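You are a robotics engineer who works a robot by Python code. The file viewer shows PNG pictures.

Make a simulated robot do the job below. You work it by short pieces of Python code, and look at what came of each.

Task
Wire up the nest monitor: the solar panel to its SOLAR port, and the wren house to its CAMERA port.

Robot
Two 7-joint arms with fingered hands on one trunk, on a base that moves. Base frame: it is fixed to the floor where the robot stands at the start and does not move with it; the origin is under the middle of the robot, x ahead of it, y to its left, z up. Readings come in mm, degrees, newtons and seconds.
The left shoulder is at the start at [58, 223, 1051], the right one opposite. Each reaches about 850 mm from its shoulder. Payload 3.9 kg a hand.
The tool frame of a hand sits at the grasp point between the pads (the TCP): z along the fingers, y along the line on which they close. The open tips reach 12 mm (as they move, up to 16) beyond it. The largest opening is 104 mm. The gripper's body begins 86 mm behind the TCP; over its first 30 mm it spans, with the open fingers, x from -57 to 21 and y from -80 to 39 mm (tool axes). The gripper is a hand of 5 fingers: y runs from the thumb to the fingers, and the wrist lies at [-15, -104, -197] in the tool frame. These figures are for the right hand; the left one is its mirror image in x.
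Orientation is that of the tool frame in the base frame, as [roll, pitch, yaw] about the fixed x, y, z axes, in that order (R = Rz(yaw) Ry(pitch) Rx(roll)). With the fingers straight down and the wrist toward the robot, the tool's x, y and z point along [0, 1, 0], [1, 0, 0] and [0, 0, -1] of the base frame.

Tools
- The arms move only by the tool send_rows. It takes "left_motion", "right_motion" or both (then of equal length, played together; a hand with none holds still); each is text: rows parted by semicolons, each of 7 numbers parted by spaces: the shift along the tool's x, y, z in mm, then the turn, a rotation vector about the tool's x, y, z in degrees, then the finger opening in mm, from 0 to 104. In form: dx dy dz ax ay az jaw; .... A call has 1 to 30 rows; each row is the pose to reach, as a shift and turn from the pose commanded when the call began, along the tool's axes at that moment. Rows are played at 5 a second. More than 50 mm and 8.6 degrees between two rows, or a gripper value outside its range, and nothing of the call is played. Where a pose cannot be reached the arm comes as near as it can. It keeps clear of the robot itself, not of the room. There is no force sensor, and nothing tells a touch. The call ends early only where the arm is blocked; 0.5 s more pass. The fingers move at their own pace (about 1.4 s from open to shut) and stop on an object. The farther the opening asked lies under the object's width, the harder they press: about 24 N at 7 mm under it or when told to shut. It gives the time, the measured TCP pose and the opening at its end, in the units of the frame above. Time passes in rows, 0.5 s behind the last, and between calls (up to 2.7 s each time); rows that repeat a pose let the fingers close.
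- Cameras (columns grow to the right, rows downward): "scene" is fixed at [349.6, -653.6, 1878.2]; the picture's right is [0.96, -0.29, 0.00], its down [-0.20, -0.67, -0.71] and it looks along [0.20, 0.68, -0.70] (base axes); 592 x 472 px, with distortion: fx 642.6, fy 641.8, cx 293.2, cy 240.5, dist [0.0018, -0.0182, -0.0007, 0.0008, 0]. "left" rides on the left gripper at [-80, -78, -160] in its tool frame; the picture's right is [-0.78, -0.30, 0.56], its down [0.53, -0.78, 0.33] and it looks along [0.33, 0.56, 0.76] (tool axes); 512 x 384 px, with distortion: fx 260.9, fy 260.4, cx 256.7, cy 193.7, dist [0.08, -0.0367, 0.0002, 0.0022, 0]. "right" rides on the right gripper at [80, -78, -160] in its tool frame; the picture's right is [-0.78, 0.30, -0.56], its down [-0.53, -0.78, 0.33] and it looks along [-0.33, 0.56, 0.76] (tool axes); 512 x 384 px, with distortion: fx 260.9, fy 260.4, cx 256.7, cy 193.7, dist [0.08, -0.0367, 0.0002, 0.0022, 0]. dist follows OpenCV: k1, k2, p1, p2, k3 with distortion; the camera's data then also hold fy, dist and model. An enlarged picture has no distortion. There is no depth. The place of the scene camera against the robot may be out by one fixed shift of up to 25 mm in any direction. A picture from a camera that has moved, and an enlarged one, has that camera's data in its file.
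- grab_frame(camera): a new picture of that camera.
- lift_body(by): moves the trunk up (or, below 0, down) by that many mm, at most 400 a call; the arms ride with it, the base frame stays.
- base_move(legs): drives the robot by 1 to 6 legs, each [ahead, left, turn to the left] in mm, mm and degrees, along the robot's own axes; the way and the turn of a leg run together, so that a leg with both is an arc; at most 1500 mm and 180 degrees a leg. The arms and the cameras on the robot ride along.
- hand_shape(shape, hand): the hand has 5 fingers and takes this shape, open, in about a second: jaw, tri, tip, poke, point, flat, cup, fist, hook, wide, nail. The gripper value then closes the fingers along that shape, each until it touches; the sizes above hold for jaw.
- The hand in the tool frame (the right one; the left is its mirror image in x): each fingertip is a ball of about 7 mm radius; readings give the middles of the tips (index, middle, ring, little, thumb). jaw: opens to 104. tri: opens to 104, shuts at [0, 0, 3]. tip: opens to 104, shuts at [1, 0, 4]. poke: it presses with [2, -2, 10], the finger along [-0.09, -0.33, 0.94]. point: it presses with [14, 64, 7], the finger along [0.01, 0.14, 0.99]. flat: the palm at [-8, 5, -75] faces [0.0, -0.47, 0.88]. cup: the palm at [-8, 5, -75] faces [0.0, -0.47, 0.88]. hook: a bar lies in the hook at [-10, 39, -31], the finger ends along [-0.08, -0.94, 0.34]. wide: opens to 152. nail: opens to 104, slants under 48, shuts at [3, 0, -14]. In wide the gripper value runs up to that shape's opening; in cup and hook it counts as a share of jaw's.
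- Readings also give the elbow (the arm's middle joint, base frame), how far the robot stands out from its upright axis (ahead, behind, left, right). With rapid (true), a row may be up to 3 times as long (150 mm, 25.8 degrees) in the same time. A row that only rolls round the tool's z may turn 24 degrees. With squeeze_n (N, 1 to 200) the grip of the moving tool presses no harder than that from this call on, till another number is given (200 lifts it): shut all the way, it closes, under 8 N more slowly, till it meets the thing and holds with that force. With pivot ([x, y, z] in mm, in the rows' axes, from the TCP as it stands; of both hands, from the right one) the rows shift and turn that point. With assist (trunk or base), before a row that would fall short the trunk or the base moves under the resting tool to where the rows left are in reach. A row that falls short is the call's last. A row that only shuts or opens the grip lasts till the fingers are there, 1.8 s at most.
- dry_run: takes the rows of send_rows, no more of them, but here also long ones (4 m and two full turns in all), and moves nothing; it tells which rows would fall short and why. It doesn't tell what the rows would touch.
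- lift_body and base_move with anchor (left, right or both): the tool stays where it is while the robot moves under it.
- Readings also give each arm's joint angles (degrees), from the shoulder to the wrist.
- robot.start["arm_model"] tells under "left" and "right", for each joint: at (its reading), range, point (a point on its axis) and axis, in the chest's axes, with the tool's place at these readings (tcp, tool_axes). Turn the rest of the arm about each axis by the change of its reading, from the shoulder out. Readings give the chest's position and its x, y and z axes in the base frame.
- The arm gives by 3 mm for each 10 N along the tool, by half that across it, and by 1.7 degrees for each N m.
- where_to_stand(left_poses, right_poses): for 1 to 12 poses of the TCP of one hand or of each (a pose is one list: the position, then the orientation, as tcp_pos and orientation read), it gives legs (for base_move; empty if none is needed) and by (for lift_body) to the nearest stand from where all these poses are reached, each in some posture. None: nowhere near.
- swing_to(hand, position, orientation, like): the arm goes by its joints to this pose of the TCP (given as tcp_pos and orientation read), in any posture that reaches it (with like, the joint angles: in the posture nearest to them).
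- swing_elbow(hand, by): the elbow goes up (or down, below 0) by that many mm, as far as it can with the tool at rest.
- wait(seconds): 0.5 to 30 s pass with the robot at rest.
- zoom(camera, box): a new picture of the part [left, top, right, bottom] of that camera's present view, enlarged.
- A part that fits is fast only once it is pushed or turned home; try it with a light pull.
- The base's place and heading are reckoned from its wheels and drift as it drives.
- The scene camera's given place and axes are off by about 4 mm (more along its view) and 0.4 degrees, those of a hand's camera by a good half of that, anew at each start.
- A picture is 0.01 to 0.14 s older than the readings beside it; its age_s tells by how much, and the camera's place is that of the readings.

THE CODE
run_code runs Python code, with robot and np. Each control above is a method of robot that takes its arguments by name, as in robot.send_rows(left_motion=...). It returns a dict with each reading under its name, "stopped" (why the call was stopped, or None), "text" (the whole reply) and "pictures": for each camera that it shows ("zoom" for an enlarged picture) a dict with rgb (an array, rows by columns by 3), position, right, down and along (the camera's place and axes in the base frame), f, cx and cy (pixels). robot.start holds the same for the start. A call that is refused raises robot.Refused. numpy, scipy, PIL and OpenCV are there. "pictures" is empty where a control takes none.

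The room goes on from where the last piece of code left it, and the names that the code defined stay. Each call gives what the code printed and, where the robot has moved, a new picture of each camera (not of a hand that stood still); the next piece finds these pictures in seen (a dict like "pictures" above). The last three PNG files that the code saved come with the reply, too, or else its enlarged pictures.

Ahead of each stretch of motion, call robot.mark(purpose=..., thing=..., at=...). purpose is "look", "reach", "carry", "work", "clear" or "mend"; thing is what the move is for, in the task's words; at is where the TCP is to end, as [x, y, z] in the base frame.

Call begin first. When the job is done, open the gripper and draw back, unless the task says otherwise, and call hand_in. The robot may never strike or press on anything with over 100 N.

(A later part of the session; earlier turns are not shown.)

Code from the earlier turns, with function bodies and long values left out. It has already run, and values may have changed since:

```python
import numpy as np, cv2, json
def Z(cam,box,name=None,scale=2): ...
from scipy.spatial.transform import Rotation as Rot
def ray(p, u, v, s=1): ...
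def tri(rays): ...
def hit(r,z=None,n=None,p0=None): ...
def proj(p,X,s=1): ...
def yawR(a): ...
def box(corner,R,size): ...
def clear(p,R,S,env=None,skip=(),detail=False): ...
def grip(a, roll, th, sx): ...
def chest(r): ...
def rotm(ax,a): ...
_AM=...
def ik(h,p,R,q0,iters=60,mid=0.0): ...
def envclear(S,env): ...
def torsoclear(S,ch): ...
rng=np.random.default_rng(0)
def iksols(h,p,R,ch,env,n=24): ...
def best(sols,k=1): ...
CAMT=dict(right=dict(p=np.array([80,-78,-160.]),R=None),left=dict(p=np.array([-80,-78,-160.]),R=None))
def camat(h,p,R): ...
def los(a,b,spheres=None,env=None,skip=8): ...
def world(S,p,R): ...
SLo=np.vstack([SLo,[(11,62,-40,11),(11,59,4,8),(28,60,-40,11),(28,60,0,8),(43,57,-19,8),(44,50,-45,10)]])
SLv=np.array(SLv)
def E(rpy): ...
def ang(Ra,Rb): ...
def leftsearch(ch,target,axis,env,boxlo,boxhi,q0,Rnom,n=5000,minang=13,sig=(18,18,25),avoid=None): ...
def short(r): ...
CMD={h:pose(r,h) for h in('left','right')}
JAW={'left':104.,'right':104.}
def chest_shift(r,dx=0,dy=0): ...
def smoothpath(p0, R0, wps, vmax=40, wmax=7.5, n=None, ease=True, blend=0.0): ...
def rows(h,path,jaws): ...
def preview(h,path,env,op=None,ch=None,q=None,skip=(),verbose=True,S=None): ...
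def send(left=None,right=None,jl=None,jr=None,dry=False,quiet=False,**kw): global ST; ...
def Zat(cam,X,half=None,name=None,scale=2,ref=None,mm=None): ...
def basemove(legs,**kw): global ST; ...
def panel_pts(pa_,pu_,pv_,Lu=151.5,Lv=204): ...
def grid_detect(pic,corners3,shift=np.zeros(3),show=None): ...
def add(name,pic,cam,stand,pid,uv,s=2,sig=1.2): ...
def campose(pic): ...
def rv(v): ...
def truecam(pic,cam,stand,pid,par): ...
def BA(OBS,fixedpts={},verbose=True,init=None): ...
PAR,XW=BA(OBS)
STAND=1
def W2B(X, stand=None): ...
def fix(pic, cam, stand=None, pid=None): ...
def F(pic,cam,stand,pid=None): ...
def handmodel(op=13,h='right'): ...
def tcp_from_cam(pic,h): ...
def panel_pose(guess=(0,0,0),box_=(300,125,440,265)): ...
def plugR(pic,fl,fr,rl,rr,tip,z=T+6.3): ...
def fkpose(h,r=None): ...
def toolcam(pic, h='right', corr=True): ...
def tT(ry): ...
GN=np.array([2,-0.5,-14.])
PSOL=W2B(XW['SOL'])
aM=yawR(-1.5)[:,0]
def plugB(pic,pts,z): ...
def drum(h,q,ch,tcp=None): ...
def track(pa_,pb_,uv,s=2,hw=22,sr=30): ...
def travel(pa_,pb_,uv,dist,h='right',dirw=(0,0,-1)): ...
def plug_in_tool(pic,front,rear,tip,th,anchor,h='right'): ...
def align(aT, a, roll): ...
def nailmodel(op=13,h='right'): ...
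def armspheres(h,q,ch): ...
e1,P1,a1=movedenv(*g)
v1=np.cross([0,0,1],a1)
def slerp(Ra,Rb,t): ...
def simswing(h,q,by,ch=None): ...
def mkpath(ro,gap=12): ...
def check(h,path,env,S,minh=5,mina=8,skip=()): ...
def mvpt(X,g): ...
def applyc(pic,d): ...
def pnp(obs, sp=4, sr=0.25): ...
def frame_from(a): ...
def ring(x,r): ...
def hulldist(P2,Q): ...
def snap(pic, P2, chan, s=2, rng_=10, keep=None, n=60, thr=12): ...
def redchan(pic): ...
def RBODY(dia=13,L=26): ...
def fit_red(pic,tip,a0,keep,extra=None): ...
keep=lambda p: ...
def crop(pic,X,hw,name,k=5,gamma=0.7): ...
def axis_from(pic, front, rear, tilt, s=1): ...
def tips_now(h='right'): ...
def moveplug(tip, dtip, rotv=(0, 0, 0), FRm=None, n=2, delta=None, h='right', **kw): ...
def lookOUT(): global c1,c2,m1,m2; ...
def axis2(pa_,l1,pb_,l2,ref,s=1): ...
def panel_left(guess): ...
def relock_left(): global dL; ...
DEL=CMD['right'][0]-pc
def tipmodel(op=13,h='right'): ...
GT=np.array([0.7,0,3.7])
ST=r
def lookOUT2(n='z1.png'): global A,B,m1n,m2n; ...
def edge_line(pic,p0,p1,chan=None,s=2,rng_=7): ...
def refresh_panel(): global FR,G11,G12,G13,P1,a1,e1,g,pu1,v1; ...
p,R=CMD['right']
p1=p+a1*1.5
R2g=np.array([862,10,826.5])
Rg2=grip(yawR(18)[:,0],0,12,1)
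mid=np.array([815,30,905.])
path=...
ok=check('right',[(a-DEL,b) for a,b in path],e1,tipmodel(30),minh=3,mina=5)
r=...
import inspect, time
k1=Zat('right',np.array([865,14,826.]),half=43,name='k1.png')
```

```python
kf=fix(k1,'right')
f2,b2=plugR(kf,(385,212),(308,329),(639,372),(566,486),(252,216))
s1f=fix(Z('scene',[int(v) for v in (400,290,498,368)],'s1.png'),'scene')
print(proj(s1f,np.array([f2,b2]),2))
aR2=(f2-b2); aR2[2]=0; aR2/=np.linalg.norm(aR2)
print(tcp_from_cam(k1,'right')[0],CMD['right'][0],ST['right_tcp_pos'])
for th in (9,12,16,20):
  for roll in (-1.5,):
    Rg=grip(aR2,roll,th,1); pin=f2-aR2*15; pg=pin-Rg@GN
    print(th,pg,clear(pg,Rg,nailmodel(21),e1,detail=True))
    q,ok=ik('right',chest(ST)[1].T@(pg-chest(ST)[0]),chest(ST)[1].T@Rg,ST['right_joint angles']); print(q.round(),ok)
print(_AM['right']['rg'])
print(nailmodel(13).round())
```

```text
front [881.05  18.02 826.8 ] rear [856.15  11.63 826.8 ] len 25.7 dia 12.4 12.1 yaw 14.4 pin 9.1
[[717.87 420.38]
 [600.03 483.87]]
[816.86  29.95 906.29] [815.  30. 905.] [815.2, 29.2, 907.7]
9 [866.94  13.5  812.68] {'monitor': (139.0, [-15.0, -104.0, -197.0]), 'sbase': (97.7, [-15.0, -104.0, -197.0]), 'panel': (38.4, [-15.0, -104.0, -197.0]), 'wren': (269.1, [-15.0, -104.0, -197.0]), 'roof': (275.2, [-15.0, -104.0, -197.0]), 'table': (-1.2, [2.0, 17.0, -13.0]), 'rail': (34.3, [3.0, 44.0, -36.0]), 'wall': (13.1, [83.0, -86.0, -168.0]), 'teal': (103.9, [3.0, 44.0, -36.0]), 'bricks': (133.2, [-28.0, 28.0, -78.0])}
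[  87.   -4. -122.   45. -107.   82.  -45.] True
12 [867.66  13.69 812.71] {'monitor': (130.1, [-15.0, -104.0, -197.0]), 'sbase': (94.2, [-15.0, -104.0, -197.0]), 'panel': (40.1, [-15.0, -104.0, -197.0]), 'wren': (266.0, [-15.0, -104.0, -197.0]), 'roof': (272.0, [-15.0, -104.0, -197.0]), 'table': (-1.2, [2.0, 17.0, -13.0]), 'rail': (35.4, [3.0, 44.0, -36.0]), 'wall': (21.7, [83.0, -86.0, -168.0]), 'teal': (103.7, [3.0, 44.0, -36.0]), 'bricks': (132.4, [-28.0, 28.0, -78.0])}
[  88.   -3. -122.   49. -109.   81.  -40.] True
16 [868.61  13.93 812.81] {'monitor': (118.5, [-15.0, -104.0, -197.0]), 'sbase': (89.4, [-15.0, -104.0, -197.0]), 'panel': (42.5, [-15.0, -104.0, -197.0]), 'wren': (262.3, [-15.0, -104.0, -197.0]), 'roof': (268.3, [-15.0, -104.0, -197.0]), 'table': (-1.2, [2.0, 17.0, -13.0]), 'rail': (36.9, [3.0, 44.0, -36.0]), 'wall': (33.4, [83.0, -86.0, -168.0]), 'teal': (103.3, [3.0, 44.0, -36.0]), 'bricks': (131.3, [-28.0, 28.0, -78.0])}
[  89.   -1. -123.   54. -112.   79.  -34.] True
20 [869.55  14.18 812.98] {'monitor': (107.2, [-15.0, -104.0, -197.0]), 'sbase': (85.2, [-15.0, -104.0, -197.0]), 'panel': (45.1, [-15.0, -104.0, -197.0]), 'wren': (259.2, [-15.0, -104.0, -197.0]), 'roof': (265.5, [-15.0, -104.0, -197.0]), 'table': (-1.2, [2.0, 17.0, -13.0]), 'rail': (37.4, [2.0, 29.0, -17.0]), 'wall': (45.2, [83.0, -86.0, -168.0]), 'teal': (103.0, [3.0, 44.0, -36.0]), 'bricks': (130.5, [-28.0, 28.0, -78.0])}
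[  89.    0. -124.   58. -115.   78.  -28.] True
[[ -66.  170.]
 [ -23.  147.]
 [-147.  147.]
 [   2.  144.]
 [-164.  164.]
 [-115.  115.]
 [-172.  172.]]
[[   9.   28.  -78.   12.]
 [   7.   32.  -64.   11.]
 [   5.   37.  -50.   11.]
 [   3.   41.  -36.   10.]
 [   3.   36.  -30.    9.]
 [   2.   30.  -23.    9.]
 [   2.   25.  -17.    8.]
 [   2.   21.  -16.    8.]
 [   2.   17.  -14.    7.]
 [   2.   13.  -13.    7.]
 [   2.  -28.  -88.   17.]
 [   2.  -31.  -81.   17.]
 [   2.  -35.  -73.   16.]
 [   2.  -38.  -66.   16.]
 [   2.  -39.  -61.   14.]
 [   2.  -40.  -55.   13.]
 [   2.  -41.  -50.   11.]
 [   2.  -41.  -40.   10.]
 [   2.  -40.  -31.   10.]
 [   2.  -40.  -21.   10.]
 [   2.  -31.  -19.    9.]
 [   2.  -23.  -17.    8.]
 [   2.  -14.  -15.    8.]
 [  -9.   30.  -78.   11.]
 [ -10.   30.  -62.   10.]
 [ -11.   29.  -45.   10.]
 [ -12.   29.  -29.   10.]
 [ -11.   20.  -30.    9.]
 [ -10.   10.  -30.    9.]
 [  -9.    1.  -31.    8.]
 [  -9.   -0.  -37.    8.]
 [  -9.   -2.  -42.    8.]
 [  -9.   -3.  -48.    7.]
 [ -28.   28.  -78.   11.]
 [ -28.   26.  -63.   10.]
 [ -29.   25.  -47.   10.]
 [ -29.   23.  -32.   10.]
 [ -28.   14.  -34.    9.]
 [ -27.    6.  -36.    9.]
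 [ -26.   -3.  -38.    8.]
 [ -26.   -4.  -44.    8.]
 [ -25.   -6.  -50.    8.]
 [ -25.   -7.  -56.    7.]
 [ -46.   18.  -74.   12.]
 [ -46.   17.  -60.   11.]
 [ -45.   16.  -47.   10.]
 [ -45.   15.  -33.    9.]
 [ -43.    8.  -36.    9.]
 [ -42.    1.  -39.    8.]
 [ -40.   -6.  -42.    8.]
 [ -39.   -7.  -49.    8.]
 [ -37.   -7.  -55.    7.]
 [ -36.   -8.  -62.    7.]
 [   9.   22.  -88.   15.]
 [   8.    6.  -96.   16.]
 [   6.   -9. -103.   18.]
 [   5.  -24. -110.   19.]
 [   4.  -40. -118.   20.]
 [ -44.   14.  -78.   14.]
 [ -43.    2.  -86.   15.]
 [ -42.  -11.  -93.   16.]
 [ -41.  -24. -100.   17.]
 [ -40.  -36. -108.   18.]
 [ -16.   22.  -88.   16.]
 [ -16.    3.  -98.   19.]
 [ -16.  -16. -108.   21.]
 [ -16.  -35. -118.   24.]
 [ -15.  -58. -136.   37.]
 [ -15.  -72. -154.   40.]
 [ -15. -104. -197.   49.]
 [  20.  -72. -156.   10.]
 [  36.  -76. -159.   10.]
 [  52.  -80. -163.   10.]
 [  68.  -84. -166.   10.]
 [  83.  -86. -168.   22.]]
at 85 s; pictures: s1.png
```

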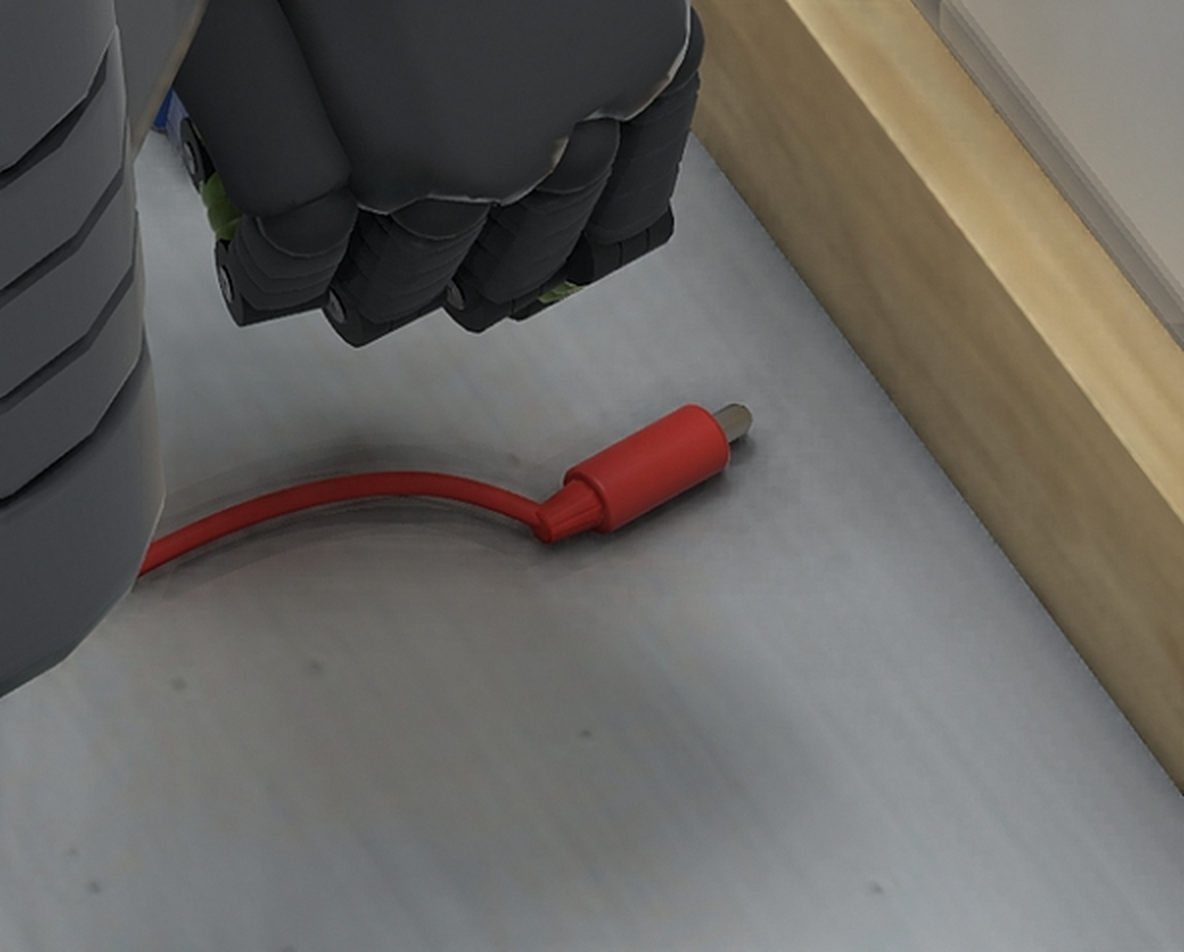

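```python
X,res=tri([ray(kf,346.5,270.5,2),ray(s1f,710,435,2)]);print(X,res)
X,res=tri([ray(kf,602.5,429,2),ray(s1f,588,503,2)]);print(X,res)
print(hit(ray(s1f,710,435,2),826.8),hit(ray(s1f,588,503,2),826.8))
print(ST['text'])
SN=nailmodel(13); STp=tipmodel(13)
for th in (10,16,22,28,34):
    out=[]
    for roll in (15,26,35,45,55,65,75):
        R=grip(aM,roll,th,1); p=PSOL-aM*(16+6)-R@GN; c=clear(p,R,SN,e1,skip=('table',))
        p2=PSOL-aM*(16)-R@GT; c2=clear(p2,R,STp,e1,skip=('table',)); c3=clear(p,R,nailmodel(40),{'table':e1['table']})
        out.append((roll,c[0],c2[0],c3[0]))
    print(th,out)
```

```text
[880.83  17.52 823.43] [0.7, 0.7]
[855.47  10.93 822.51] [0.9, 0.9]
[878.36  15.53 826.8 ] [852.44   8.52 826.8 ]
time_s: 85.0
left_tcp_pos: [629.4, 410.8, 1134.1]
left_orientation: [176.0, -4.6, 95.2]
left_opening: 103.5
left_shape: jaw
left_fingertips: [[-5.4, 58.5, 2.7], [11.3, 58.9, 3.6], [28.2, 59.6, -0.5], [42.6, 57.1, -19.0], [-0.3, -58.9, 1.6]]
left_joint angles: [84.6, 68.9, -43.1, 130.7, 73.8, -105.8, 53.8]
left_elbow: [396.5, 628.8, 1160.2]
right_tcp_pos: [815.2, 29.2, 907.7]
right_orientation: [-168.2, -11.4, 17.7]
right_opening: 32.0
right_shape: tip
right_fingertips: [[0.7, 21.7, 3.7], [-9.1, -4.3, -46.3], [-25.2, -6.9, -55.3], [-36.0, -8.8, -61.9], [-0.4, -22.8, 2.9]]
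right_joint angles: [101.7, 12.7, -113.7, 78.5, -102.2, 82.4, -37.3]
right_elbow: [586.8, -174.3, 1212.6]
right joints allow a turn about the tool's z of: [80.0, -170.0]
trunk travel left (down, up): [-284.0, 108.0]
robot x, y, heading: [246.5, 104.6, 0.0]
stands out: [597.0, 377.0, 601.0, 351.0]
chest position: [228.4, 105.0, 1166.5]
chest axes: [[0.9989, -0.0002, -0.0463], [0.0001, 1.0, -0.0014], [0.0463, 0.0014, 0.9989]]
10 [(15, 6.5, 9.1, 31.1), (26, 9.6, 9.1, 23.9), (35, 8.5, 9.1, 18.4), (45, 2.0, 9.1, 12.8), (55, -10.6, -0.1, 6.0), (65, -28.2, -20.2, -1.9), (75, -50.2, -39.9, -8.6)]
16 [(15, 11.0, 9.0, 31.0), (26, 14.9, 9.0, 23.8), (35, 12.9, 9.0, 18.3), (45, 5.2, 9.0, 12.8), (55, -7.9, 2.4, 5.8), (65, -26.2, -18.4, -2.0), (75, -34.9, -35.7, -8.7)]
22 [(15, 14.0, 9.0, 30.9), (26, 15.2, 9.0, 23.7), (35, 15.2, 9.0, 18.2), (45, 7.6, 9.0, 12.7), (55, -5.5, 4.2, 5.4), (65, -16.9, -15.6, -2.3), (75, -16.9, -17.5, -8.8)]
28 [(15, 15.1, 8.9, 30.8), (26, 15.1, 8.9, 23.6), (35, 15.1, 8.9, 18.1), (45, 15.1, 8.9, 12.6), (55, 6.4, 8.9, 4.9), (65, 1.3, 2.9, -2.7), (75, 1.3, 2.5, -9.1)]
34 [(15, 15.0, 8.8, 30.6), (26, 15.0, 8.8, 23.4), (35, 15.0, 8.8, 18.0), (45, 15.0, 8.8, 12.5), (55, 15.0, 8.8, 4.3), (65, 15.0, 8.8, -3.1), (75, 15.0, 8.8, -9.3)]
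at 85 s; pictures: none, as the robot has not moved
```

```python
chA=chest(ST); qA=np.array(ST['right_joint angles']); qL=np.array(ST['left_joint angles'])
def sim(h,path,ch,q,env,S,skip=()):
    wh=(1e9,);wa=(1e9,);wm=1e9;wt=1e9;allok=True
    for i,(p,R) in enumerate(path):
        q,ok=ik(h,ch[1].T@(p-ch[0]),ch[1].T@R,q); allok&=ok
        A,Pj=armspheres(h,q,ch); c=clear(p,R,S,env,skip); ca=envclear(A,env)
        if c[0]<wh[0]: wh=(c[0],c[1],i)
        if ca[0]<wa[0]: wa=ca+(i,)
        wm=min(wm,np.min(np.minimum(q-_AM[h]['rg'][:,0],_AM[h]['rg'][:,1]-q))); wt=min(wt,torsoclear(A[2:],ch),torsoclear(world(S,p,R),ch))
    return q,dict(ok=bool(allok),hand=wh,arm=wa,m=round(wm),torso=wt,q=q.round().tolist(),elb=Pj[3].round().tolist())
Rg=grip(aR2,-1.5,12,1); pg=np.array([866,12,812.7])
q1,d=sim('right',smoothpath(*CMD['right'],[(pg,Rg)]),chA,qA,e1,SN,skip=('table',)); print(d)
for Ph,rl in (((700,120,1075),26),((680,100,1075),35),((660,140,1075),35)):
  Rh=grip(aM,rl,22,1); Ph=np.array(Ph,float)
  q2,d=sim('right',smoothpath(pg,Rg,[(pg+[0,0,30],Rg),(np.array([790,30,960.]),slerp(Rg,Rh,0.4)),(Ph,Rh)],blend=0.7),chA,q1,e1,SN,skip=('table',)); print(Ph,rl,d)
  for bx,by in ((0,200),(-40,200),(-40,260),(0,260),(40,260),(-40,140),(-80,200),(0,320)):
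    dx,dy=bx-246.5,by-104.6; chB=(chA[0]+[dx,dy,0],chA[1])
    Ri=grip(aM,rl,22,1); pi=PSOL-aM*24-Ri@GN
    q3,d=sim('right',smoothpath(Ph+[dx,dy,0],Rh,[(pi+[-45,20,60],Ri),(pi+[-25,0,0],Ri),(pi,Ri)],blend=0.7),chB,q2,e1,SN)
    cl=camat('left',CMD['left'][0]+[dx,dy,0],CMD['left'][1]); uv=proj(cl,PSOL)[0]
    print('  ',bx,by,d,'leftcam',cl['position'].round(),uv.round(),round(los(cl['position'],PSOL-aM*5,np.vstack([world(SN,pi,Ri)[23:],world(SLv,CMD['left'][0]+[dx,dy,0],CMD['left'][1])]),{k:e1[k] for k in('wren','roof')})))
```

```text
{'ok': True, 'hand': (23.5, 'wall', 3), 'arm': (41.5, 'panel', 3), 'm': 21, 'torso': 124.6, 'q': [88.0, -2.0, -122.0, 50.0, -109.0, 81.0, -39.0], 'elb': [591.0, -89.0, 1131.0]}
[ 700.  120. 1075.] 26 {'ok': True, 'hand': (24.4, 'wall', 0), 'arm': (49.3, 'panel', 0), 'm': 18, 'torso': 127.3, 'q': [116.0, 11.0, -96.0, 98.0, -86.0, 97.0, 7.0], 'elb': [565.0, -161.0, 1294.0]}
   0 200 {'ok': True, 'hand': (17.2, 'monitor', 7), 'arm': (66.7, 'monitor', 7), 'm': 19, 'torso': 134.1, 'q': [96.0, 8.0, -114.0, 96.0, -106.0, 80.0, 15.0], 'elb': [347.0, -48.0, 1179.0]} leftcam [ 301.  405. 1280.] [595.  95.] 19
   -40 200 {'ok': True, 'hand': (17.2, 'monitor', 7), 'arm': (66.8, 'monitor', 7), 'm': 19, 'torso': 134.1, 'q': [95.0, 7.0, -113.0, 87.0, -106.0, 78.0, 8.0], 'elb': [307.0, -43.0, 1173.0]} leftcam [ 261.  405. 1280.] [567.  75.] 15
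   -40 260 {'ok': True, 'hand': (17.2, 'monitor', 7), 'arm': (66.8, 'monitor', 7), 'm': 19, 'torso': 137.0, 'q': [96.0, 17.0, -114.0, 95.0, -109.0, 77.0, 6.0], 'elb': [299.0, -39.0, 1176.0]} leftcam [ 261.  465. 1280.] [620.  44.] 24
   0 260 {'ok': True, 'hand': (17.2, 'monitor', 7), 'arm': (66.8, 'monitor', 7), 'm': 19, 'torso': 137.0, 'q': [97.0, 18.0, -115.0, 103.0, -110.0, 79.0, 14.0], 'elb': [337.0, -46.0, 1182.0]} leftcam [ 301.  465. 1280.] [644.  66.] 25
   40 260 {'ok': True, 'hand': (17.2, 'monitor', 8), 'arm': (66.7, 'monitor', 8), 'm': 19, 'torso': 136.4, 'q': [98.0, 18.0, -116.0, 111.0, -111.0, 81.0, 21.0], 'elb': [376.0, -48.0, 1185.0]} leftcam [ 341.  465. 1280.] [661.  93.] 26
   -40 140 {'ok': True, 'hand': (17.2, 'monitor', 7), 'arm': (66.7, 'monitor', 7), 'm': 19, 'torso': 119.1, 'q': [94.0, -3.0, -112.0, 77.0, -103.0, 79.0, 7.0], 'elb': [306.0, -45.0, 1167.0]} leftcam [ 261.  345. 1280.] [510. 106.] -9
   -80 200 {'ok': True, 'hand': (17.2, 'monitor', 7), 'arm': (66.7, 'monitor', 7), 'm': 19, 'torso': 134.0, 'q': [94.0, 5.0, -112.0, 77.0, -105.0, 77.0, -0.0], 'elb': [268.0, -32.0, 1165.0]} leftcam [ 221.  405. 1280.] [542.  57.] 12
   0 320 {'ok': True, 'hand': (8.0, 'roof', 0), 'arm': (66.8, 'monitor', 8), 'm': 19, 'torso': 138.8, 'q': [97.0, 28.0, -116.0, 109.0, -113.0, 78.0, 10.0], 'elb': [316.0, -42.0, 1182.0]} leftcam [ 301.  525. 1280.] [623.  62.] 25
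[ 680.  100. 1075.] 35 {'ok': True, 'hand': (24.4, 'wall', 0), 'arm': (49.6, 'panel', 0), 'm': 22, 'torso': 127.3, 'q': [116.0, 21.0, -94.0, 109.0, -86.0, 91.0, 11.0], 'elb': [555.0, -215.0, 1288.0]}
   0 200 {'ok': True, 'hand': (15.8, 'monitor', 7), 'arm': (67.1, 'monitor', 7), 'm': 26, 'torso': 154.5, 'q': [95.0, 14.0, -112.0, 100.0, -110.0, 73.0, 17.0], 'elb': [342.0, -82.0, 1172.0]} leftcam [ 301.  405. 1280.] [595.  95.] 25
   -40 200 {'ok': True, 'hand': (15.8, 'monitor', 7), 'arm': (67.1, 'monitor', 7), 'm': 26, 'torso': 154.6, 'q': [94.0, 13.0, -111.0, 91.0, -108.0, 71.0, 9.0], 'elb': [304.0, -76.0, 1166.0]} leftcam [ 261.  405. 1280.] [567.  75.] 23
   -40 260 {'ok': True, 'hand': (15.8, 'monitor', 7), 'arm': (67.2, 'monitor', 7), 'm': 26, 'torso': 161.8, 'q': [94.0, 23.0, -111.0, 98.0, -110.0, 70.0, 7.0], 'elb': [289.0, -71.0, 1168.0]} leftcam [ 261.  465. 1280.] [620.  44.] 24
   0 260 {'ok': True, 'hand': (15.8, 'monitor', 7), 'arm': (67.1, 'monitor', 7), 'm': 26, 'torso': 161.9, 'q': [95.0, 24.0, -113.0, 107.0, -113.0, 72.0, 14.0], 'elb': [326.0, -79.0, 1172.0]} leftcam [ 301.  465. 1280.] [644.  66.] 25
   40 260 {'ok': True, 'hand': (15.8, 'monitor', 7), 'arm': (67.1, 'monitor', 7), 'm': 21, 'torso': 141.5, 'q': [96.0, 25.0, -114.0, 115.0, -115.0, 74.0, 21.0], 'elb': [365.0, -82.0, 1176.0]} leftcam [ 341.  465. 1280.] [661.  93.] 27
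   -40 140 {'ok': True, 'hand': (15.8, 'monitor', 8), 'arm': (67.1, 'monitor', 8), 'm': 26, 'torso': 132.3, 'q': [93.0, 3.0, -110.0, 83.0, -105.0, 72.0, 10.0], 'elb': [308.0, -78.0, 1163.0]} leftcam [ 261.  345. 1280.] [510. 106.] 18
   -80 200 {'ok': True, 'hand': (15.8, 'monitor', 7), 'arm': (67.0, 'monitor', 7), 'm': 26, 'torso': 152.3, 'q': [93.0, 11.0, -109.0, 81.0, -106.0, 70.0, 1.0], 'elb': [265.0, -64.0, 1159.0]} leftcam [ 221.  405. 1280.] [542.  57.] 22
   0 320 {'ok': True, 'hand': (15.8, 'monitor', 7), 'arm': (67.1, 'monitor', 7), 'm': 23, 'torso': 164.8, 'q': [95.0, 34.0, -113.0, 111.0, -115.0, 71.0, 9.0], 'elb': [300.0, -73.0, 1171.0]} leftcam [ 301.  525. 1280.] [623.  62.] 26
[ 660.  140. 1075.] 35 {'ok': True, 'hand': (24.4, 'wall', 0), 'arm': (49.4, 'panel', 0), 'm': 22, 'torso': 127.3, 'q': [116.0, 14.0, -93.0, 107.0, -85.0, 91.0, 17.0], 'elb': [563.0, -177.0, 1292.0]}
   0 200 {'ok': True, 'hand': (15.8, 'monitor', 7), 'arm': (67.1, 'monitor', 7), 'm': 25, 'torso': 142.7, 'q': [95.0, 14.0, -112.0, 100.0, -110.0, 73.0, 17.0], 'elb': [342.0, -81.0, 1172.0]} leftcam [ 301.  405. 1280.] [595.  95.] 25
   -40 200 {'ok': True, 'hand': (15.8, 'monitor', 7), 'arm': (67.1, 'monitor', 7), 'm': 25, 'torso': 142.8, 'q': [94.0, 13.0, -111.0, 91.0, -108.0, 71.0, 9.0], 'elb': [304.0, -76.0, 1166.0]} leftcam [ 261.  405. 1280.] [567.  75.] 23
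   -40 260 {'ok': True, 'hand': (15.8, 'monitor', 7), 'arm': (67.2, 'monitor', 7), 'm': 25, 'torso': 145.8, 'q': [94.0, 23.0, -111.0, 98.0, -110.0, 70.0, 7.0], 'elb': [289.0, -71.0, 1168.0]} leftcam [ 261.  465. 1280.] [620.  44.] 24
   0 260 {'ok': True, 'hand': (15.8, 'monitor', 7), 'arm': (67.1, 'monitor', 7), 'm': 25, 'torso': 145.7, 'q': [95.0, 24.0, -113.0, 107.0, -113.0, 72.0, 14.0], 'elb': [327.0, -79.0, 1173.0]} leftcam [ 301.  465. 1280.] [644.  66.] 25
   40 260 {'ok': True, 'hand': (15.8, 'monitor', 7), 'arm': (67.1, 'monitor', 7), 'm': 21, 'torso': 140.3, 'q': [96.0, 25.0, -114.0, 115.0, -115.0, 74.0, 21.0], 'elb': [365.0, -82.0, 1176.0]} leftcam [ 341.  465. 1280.] [661.  93.] 27
   -40 140 {'ok': True, 'hand': (15.8, 'monitor', 7), 'arm': (67.0, 'monitor', 7), 'm': 25, 'torso': 131.7, 'q': [93.0, 2.0, -110.0, 83.0, -105.0, 72.0, 10.0], 'elb': [308.0, -78.0, 1163.0]} leftcam [ 261.  345. 1280.] [510. 106.] 18
   -80 200 {'ok': True, 'hand': (15.8, 'monitor', 8), 'arm': (67.2, 'monitor', 8), 'm': 25, 'torso': 142.6, 'q': [93.0, 11.0, -109.0, 82.0, -106.0, 70.0, 1.0], 'elb': [265.0, -65.0, 1159.0]} leftcam [ 221.  405. 1280.] [542.  57.] 22
   0 320 {'ok': True, 'hand': (15.8, 'monitor', 8), 'arm': (67.1, 'monitor', 8), 'm': 23, 'torso': 147.4, 'q': [95.0, 34.0, -113.0, 111.0, -115.0, 71.0, 9.0], 'elb': [300.0, -73.0, 1171.0]} leftcam [ 301.  525. 1280.] [623.  62.] 26
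at 85 s; pictures: none, as the robot has not moved
```

```python
aR2=yawR(14.7)[:,0]; f2=np.array([879.5,16.8,826.8])
Rg=grip(aR2,-1.5,12,1); pin2=f2-aR2*15.5; pg=pin2-Rg@GN-[DEL[0]*0,0,0]
robot.mark(purpose='reach',thing='free red plug of the solar cable',at=pg.round().tolist())
r=robot.hand_shape(shape='nail',hand='right'); ST=r; JAW['right']=104
path=smoothpath(*CMD['right'],[(pg+[0,0,22],Rg)],n=7)
if check('right',path,e1,nailmodel(40)):
    send(right=path,jr=[85,65,45,30,21,21,21],squeeze_n=6)
k2=Z('right',[196,150,324,246],'k2.png')
s2=fix(Z('scene',[400,290,498,368],'s2.png'),'scene')
print(ST['right_fingertips'])
```

```text
check right True n 7 ik True hand (21.0, 'table', [2.0, 26.0, -13.0], 6) arm (50.6, 'panel', 6) margin 22 torso 127.5 q_end [  91.   -1. -122.   53. -108.   83.  -39.] elbow [ 593.  -95. 1147.]
right t 88.1 pos [865.   11.9 836.4] err [-0.65 -0.37  1.69] ang err [ 0.15 -0.07  0.41] open 24.3 q [91.6, -0.5, -121.3, 54.5, -108.8, 82.7, -39.1] elbow [593.2, -98.8, 1151.1]
["right joints allow a turn about the tool's z of: [30.0, -140.0]"]
[[1.5, 17.8, -13.7], [-7.5, -3.4, -47.5], [-25.2, -6.9, -55.3], [-36.3, -8.3, -62.3], [2.6, -21.8, -14.8]]
at 88 s; pictures: scene, right, k2.png, s2.png
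```

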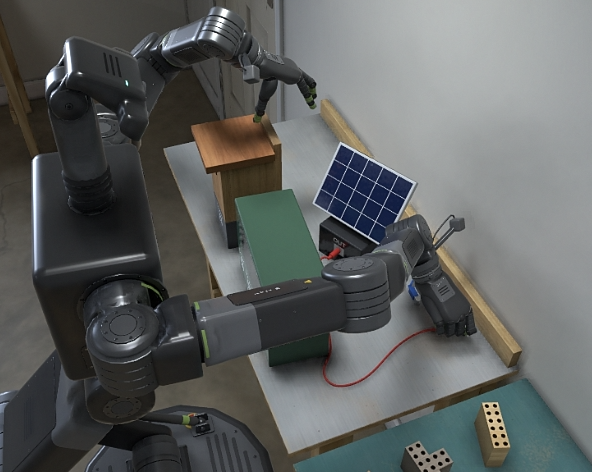

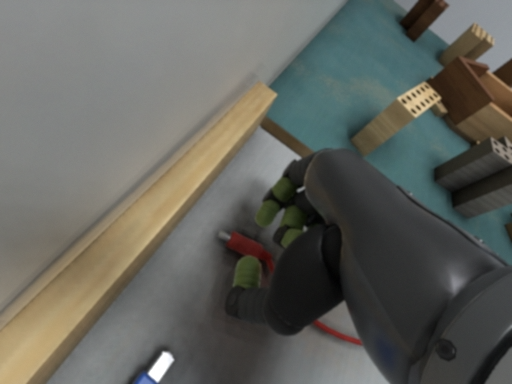

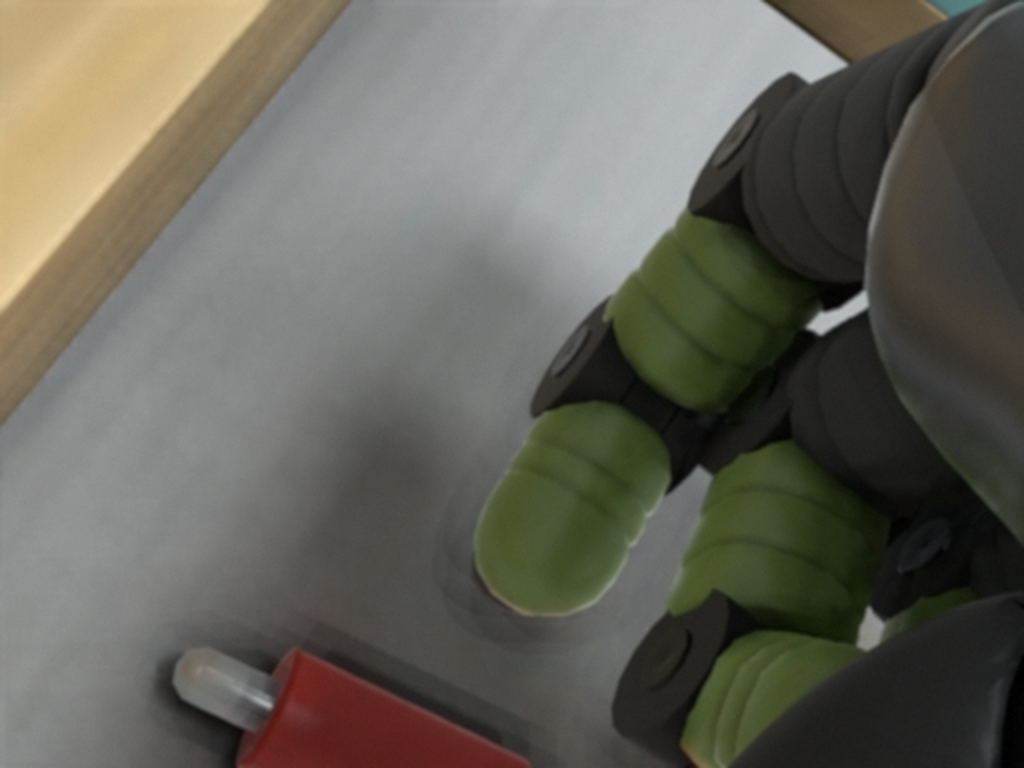

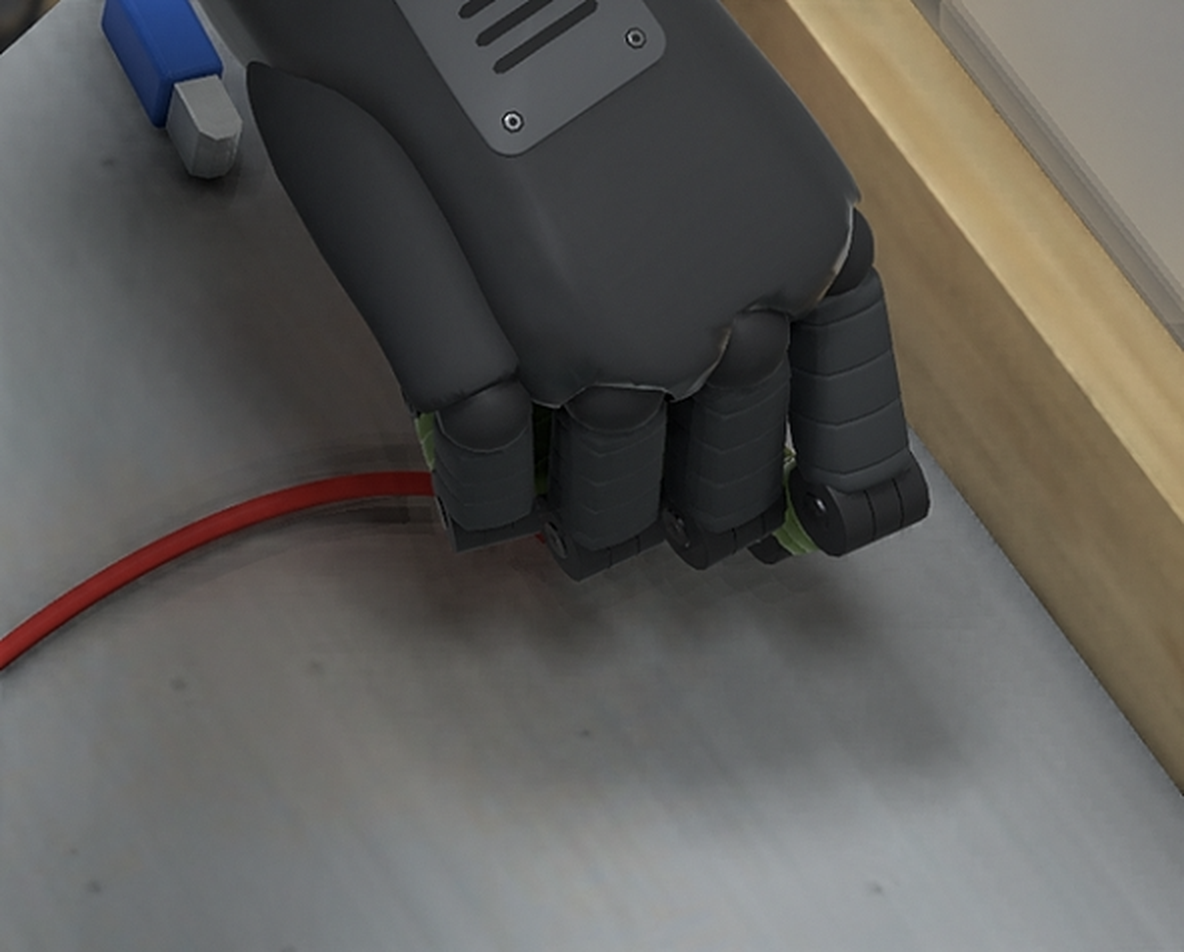

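```python
k2=Z('right',[196,190,324,286],'k2.png')
print(tcp_from_cam(k2,'right')[0],CMD['right'][0], tips_now())
```

```text
[865.71  13.23 835.86] [865.65  12.27 834.71] [[  2.48  18.88 -13.92]
 [ -7.72  -3.39 -47.88]
 [-24.61  -6.15 -55.97]
 [-35.67  -7.19 -62.95]
 [  2.31 -20.17 -16.02]]
at 88 s; pictures: scene, k2.png
```

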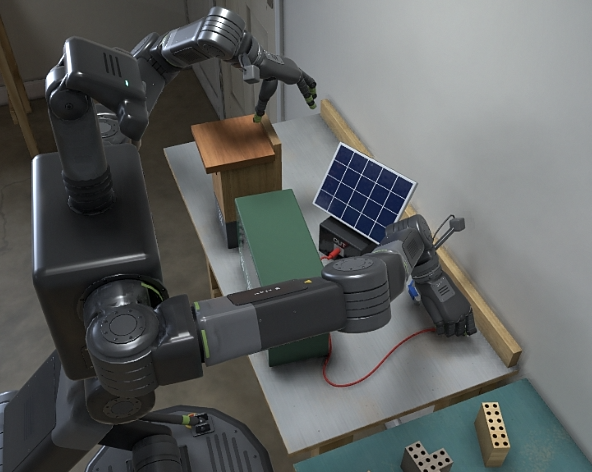

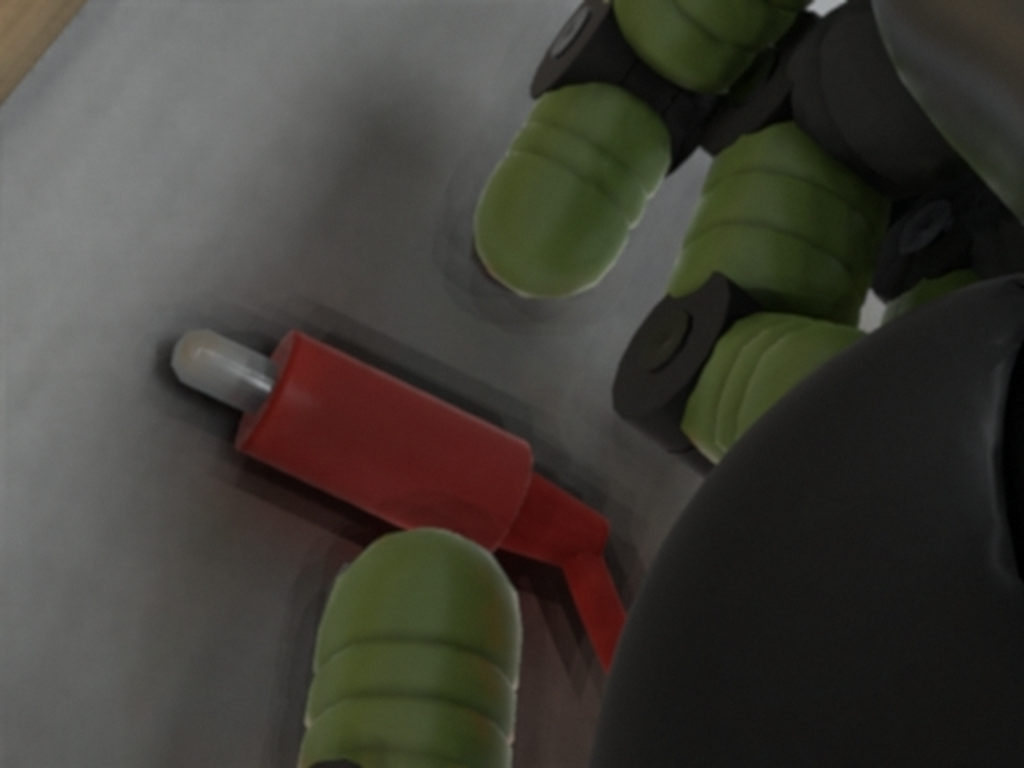

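```python
tc=toolcam(k2); R=CMD['right'][1]; dn=R.T@np.array([0,0,-1.])
kf2=fix(k2,'right')
for z in (826.8,825):
    F_=hit(ray(kf2,265.5,389,2),z); B_=hit(ray(kf2,503,500,2),z); print(z,F_,B_,np.linalg.norm(F_-B_),np.degrees(np.arctan2(*(F_-B_)[[1,0]])))
print(tri([ray(kf,346.5,270.5,2),ray(kf2,265.5,389,2)]),tri([ray(s1f,710,435,2),ray(kf2,265.5,389,2)]))
for h in (23,24.5,26):
    p0=GN+dn*h+[0,0,0]
    Ft=hit(ray(tc,265.5,389,2),n=dn,p0=p0); Bt=hit(ray(tc,503,500,2),n=dn,p0=p0)
    print(h,'front rel. pinch after descent (world)',R@(Ft-p0),'in plug axes',(R@(Ft-p0))@yawR(14.7),'len',np.linalg.norm(Ft-Bt).round(1))
# fingertips seen
print(proj(tc,np.array([[2.48,18.88,-13.9],[2.3,-20.2,-16]]),2))
print(hit(ray(tc,551,222,2),n=np.array([0,0,1.]),p0=np.array([0,0,-14.])),hit(ray(tc,432,612,2),n=np.array([0,0,1.]),p0=np.array([0,0,-15.])))
```

```text
826.8 [879.99  18.84 826.8 ] [855.41  12.06 826.8 ] 25.497912593842393 15.433314760348663
825 [879.91  17.98 825.  ] [855.09  11.13 825.  ] 25.750966211413182 15.4333147603487
(array([880.48,  18.62, 827.28]), [0.6, 0.6]) (array([879.88,  17.43, 823.86]), [0.0, 0.0])
23 front rel. pinch after descent (world) [15.46  4.97 -0.  ] in plug axes [16.22  0.88 -0.  ] len 25.5
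24.5 front rel. pinch after descent (world) [15.39  4.25 -0.  ] in plug axes [15.96  0.2  -0.  ] len 25.7
26 front rel. pinch after descent (world) [15.32  3.53 -0.  ] in plug axes [15.71 -0.48 -0.  ] len 25.9
[[573.   189.02]
 [458.26 579.5 ]]
[  3.59  14.52 -14.  ] [  3.1  -23.26 -15.  ]
at 88 s; pictures: none, as the robot has not moved
```

```python
p0,R0=CMD['right']; lat=yawR(15)[:,1]
pg=np.r_[(p0-lat*1.3+aR2*0.3)[:2],810.4]
path=[(pg+[0,0,15],R0),(pg+[0,0,7],R0),(pg+[0,0,2],R0),(pg,R0),(pg,R0),(pg,R0)]
send(right=path,jr=[21,21,21,21,21,0],squeeze_n=6)
print(ST['right_fingertips'])
k3=Z('right',[206,175,334,271],'k3.png')
```

```text
right t 90.7 pos [866.9  10.5 812.4] err [ 0.62 -0.59  2.  ] ang err [-0.04 -0.12 -0.03] open 8.2 q [87.0, -1.4, -119.4, 50.0, -112.3, 82.0, -40.0] elbow [589.7, -93.0, 1127.8]
["right joints allow a turn about the tool's z of: [20.0, -150.0]"]
[[5.0, 10.2, -14.0], [-9.2, -3.9, -52.7], [-25.2, -6.8, -59.8], [-35.9, -6.5, -66.2], [2.9, -12.3, -16.8]]
at 91 s; pictures: scene, right, k3.png
```

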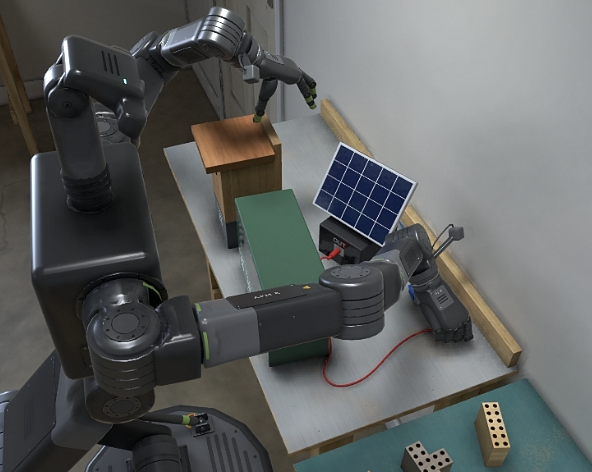

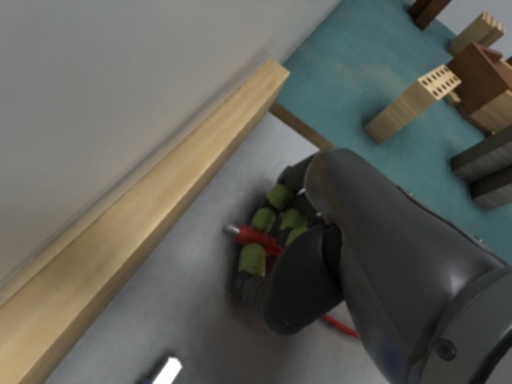

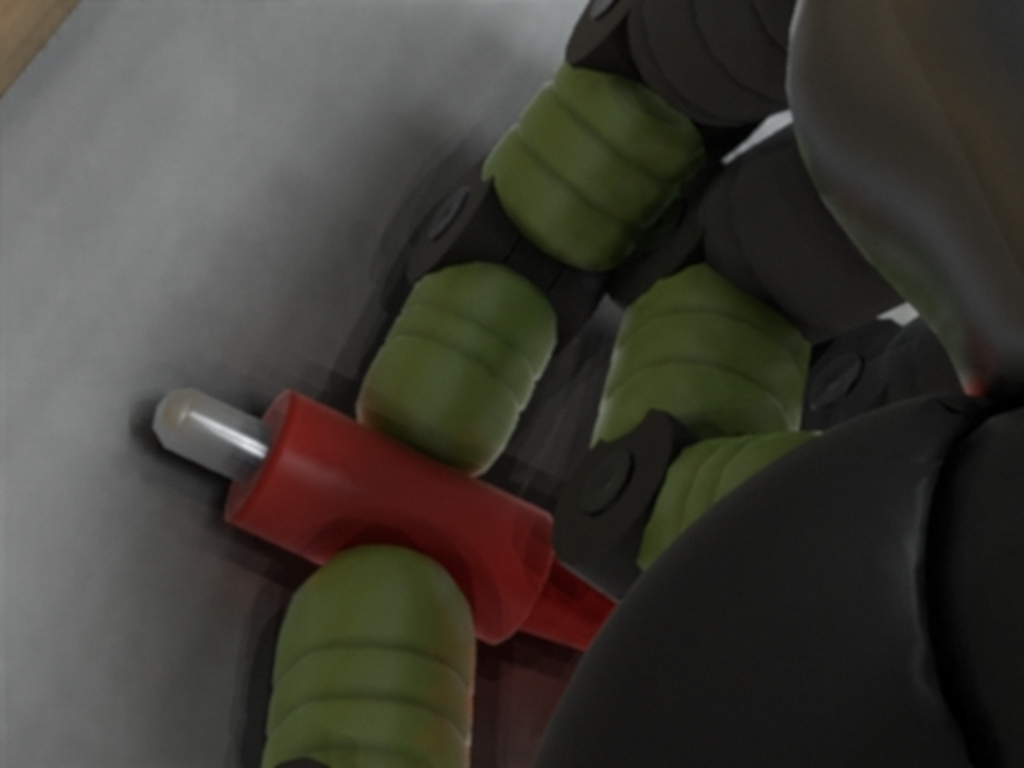

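```python
robot.mark(purpose='carry',thing='red plug to the SOLAR port of the nest monitor',at=[465,204,856])
p0,R0=CMD['right']
path=[(p0+d,R0) for d in ([0,0,5],[0,0,12],[0,0,20],[-2,0,32],[-8,1,50],[-18,3,70],[-25,4,82])]
if check('right',path,e1,SN,skip=('table',)): send(right=path,jr=0)
print(ST['right_fingertips'])
k3=Z('right',[206,175,334,271],'k3.png')
```

```text
check right True n 7 ik True hand (23.8, 'wall', [83.0, -86.0, -168.0], 0) arm (43.8, 'panel', 0) margin 22 torso 125.6 q_end [  97.    4. -116.   66. -109.   90.  -36.] elbow [ 592. -123. 1186.]
right t 92.7 pos [842.   14.  894.2] err [ 0.72 -1.09  1.8 ] ang err [ 0.06 -0.09 -0.11] open 8.5 q [97.5, 4.5, -116.2, 67.1, -108.8, 90.4, -35.6] elbow [590.1, -129.3, 1190.5]
["right joints allow a turn about the tool's z of: [50.0, -120.0]"]
[[3.2, 9.3, -14.0], [-7.4, -3.1, -54.2], [-24.6, -5.7, -61.2], [-35.9, -7.2, -67.4], [3.1, -13.3, -14.5]]
at 93 s; pictures: scene, right, k3.png
```

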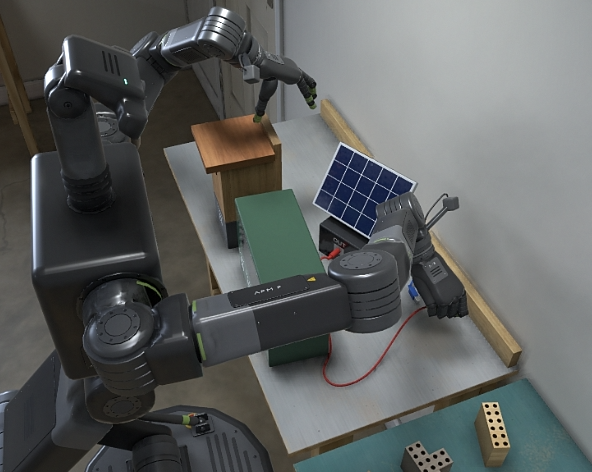

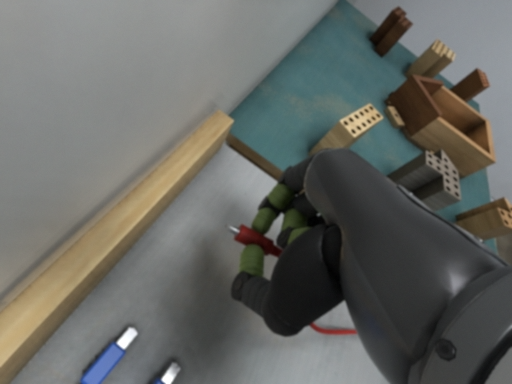

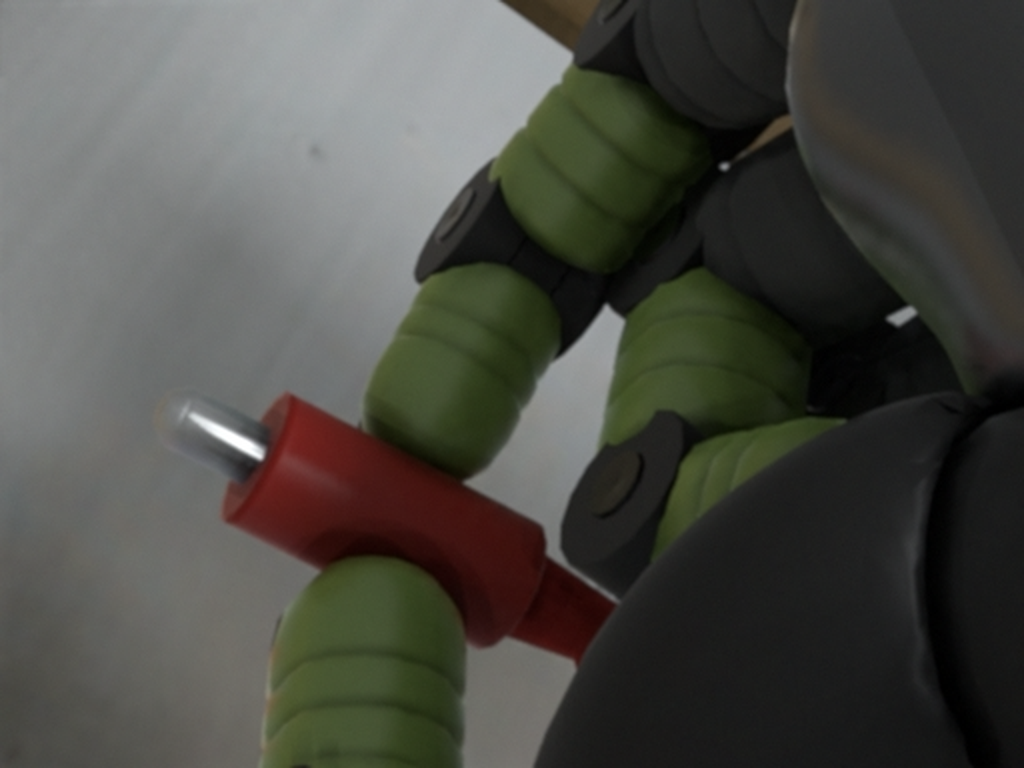

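```python
chA=chest(ST); qA=np.array(ST['right_joint angles']); qL=np.array(ST['left_joint angles'])
bx,by=40,190; dx,dy=bx-246.5,by-104.6; chB=(chA[0]+[dx,dy,0],chA[1])
eL=dict(e1); eL['rhand']=box((340,110,830),np.eye(3),(150,170,330)); eL['torso']=dict(c=chB[0]+np.array([10,0,-150]),R=np.eye(3),h=np.array([120,110,260]))
eL2={k:v for k,v in eL.items() if k!='torso'}
c1=leftsearch(chB,PSOL,-aM,eL2,(250,380,950),(400,600,1200),qL,CMD['left'][1],n=6000,minang=15,sig=(28,28,28))
for c in c1[:12]:
    v=c[4]-PSOL; print(np.degrees(np.arctan2(v[1],v[2])).round(),round(c[7]),torsoclear(world(SLo,c[2],c[3]),chB),np.linalg.norm(c[1]-qL).round())
print(CMD['left'][0]+[dx,dy,0])
```

```text
[ 422.7  495.6 1133.3]
at 93 s; pictures: none, as the robot has not moved
```

```python
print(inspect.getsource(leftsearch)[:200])
def looksearch(h,ch,targets,axis,env,lo,hi,q0,Rnom,n=4000,sig=30,minang=14,mincl=30,occl=None,wq=0.3,wd=0.15,wside=0.6,sideax=np.array([0,1.,0]),show=6):
    So=SLo if h=='left' else SLo*[-1,1,1,1]; Sv=SLv if h=='left' else SLv*[-1,1,1,1]
    cands=[]; why={}
    def no(k): why[k]=why.get(k,0)+1
    for i in range(n):
        cpos=rng.uniform(lo,hi); v=targets[0]-cpos; dist=np.linalg.norm(v)
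        an=min(np.degrees(np.arcsin((t-cpos)@axis/np.linalg.norm(t-cpos))) for t in targets)
        if an<minang: no('ang'); continue
        R=Rot.from_rotvec(rng.normal(0,1,3)*np.radians(sig)).as_matrix()@Rnom
        # swing so that the target falls on a random free pixel
        c=camat(h,np.zeros(3),R); u=rng.uniform(50,462); w=rng.uniform(50,334)
        d=(u-c['cx'])/c['f']*c['right']+(w-c['cy'])/c['f']*c['down']+c['along']; d/=np.linalg.norm(d); ax=np.cross(d,v/dist)
        R=rotm(ax/np.linalg.norm(ax),np.arccos(np.clip(d@v/dist,-1,1)))@R
        p=cpos-R@CAMT[h]['p']; c=camat(h,p,R); uv=proj(c,np.array(targets))
        if not((uv[:,0]>40)&(uv[:,0]<472)&(uv[:,1]>40)&(uv[:,1]<344)).all(): no('uv'); continue
        W=world(So,p,R)
        if envclear(W,env)[0]<mincl or torsoclear(W,ch)<30: no('hand'); continue
        Wv=world(Sv,p,R); Wv=Wv if occl is None else np.vstack([Wv,occl])
        if min(los(cpos,t-axis*k,Wv,{k_:env[k_] for k_ in('wren','roof','panel')},skip=20) for t in targets for k in(5,30))<8: no('los'); continue
        q,ok=ik(h,ch[1].T@(p-ch[0]),ch[1].T@R,q0)
        if not ok: no('ik'); continue
        marg=np.min(np.minimum(q-_AM[h]['rg'][:,0],_AM[h]['rg'][:,1]-q)); A=armspheres(h,q,ch)[0]; cl=envclear(A,env)[0]
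        if cl<mincl or torsoclear(A[2:],ch)<15: no('arm'); continue
        side=np.degrees(np.arctan2(-v@sideax,-v[2]))
        cands.append((np.linalg.norm(q-q0)*wq+dist*wd-min(side,65)*wside-min(an,28)-min(marg,15)*2,q,p,R,cpos,uv,an,dist,cl,marg,side))
    cands.sort(key=lambda t:t[0]); print(why,len(cands))
    for c in cands[:show]: print(round(c[0]),'q',c[1].round(),'p',c[2].round(),'rpy',Rot.from_matrix(c[3]).as_euler('xyz',degrees=True).round(),'cam',c[4].round(),c[5].round().tolist(),'an',round(c[6]),'d',round(c[7]),'cl',c[8],'m',round(c[9]),'side',round(c[10]))
    return cands
c1=looksearch('left',chB,[PSOL],aM,eL2,(200,360,950),(400,620,1300),qL,CMD['left'][1],n=6000)
```

```text
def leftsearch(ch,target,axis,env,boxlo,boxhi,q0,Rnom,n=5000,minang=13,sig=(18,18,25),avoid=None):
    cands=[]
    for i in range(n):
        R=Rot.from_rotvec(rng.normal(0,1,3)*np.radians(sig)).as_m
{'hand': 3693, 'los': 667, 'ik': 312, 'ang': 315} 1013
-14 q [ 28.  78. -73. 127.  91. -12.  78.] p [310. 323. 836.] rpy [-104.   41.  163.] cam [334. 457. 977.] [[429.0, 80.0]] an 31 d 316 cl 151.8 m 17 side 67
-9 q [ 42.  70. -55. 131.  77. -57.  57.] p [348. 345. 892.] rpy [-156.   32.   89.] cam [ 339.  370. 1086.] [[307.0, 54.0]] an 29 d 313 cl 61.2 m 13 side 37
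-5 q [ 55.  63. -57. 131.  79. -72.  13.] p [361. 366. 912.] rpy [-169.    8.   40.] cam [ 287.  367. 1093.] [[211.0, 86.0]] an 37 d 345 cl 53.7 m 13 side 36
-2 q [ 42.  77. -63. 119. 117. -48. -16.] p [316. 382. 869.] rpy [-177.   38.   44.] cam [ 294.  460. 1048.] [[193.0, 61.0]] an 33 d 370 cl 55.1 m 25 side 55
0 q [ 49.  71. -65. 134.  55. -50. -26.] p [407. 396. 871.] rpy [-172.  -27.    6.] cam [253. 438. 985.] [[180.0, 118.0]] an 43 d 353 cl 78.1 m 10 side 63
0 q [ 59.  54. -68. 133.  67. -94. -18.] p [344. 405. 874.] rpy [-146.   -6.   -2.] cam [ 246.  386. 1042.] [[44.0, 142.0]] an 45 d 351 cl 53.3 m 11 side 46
at 93 s; pictures: none, as the robot has not moved
```

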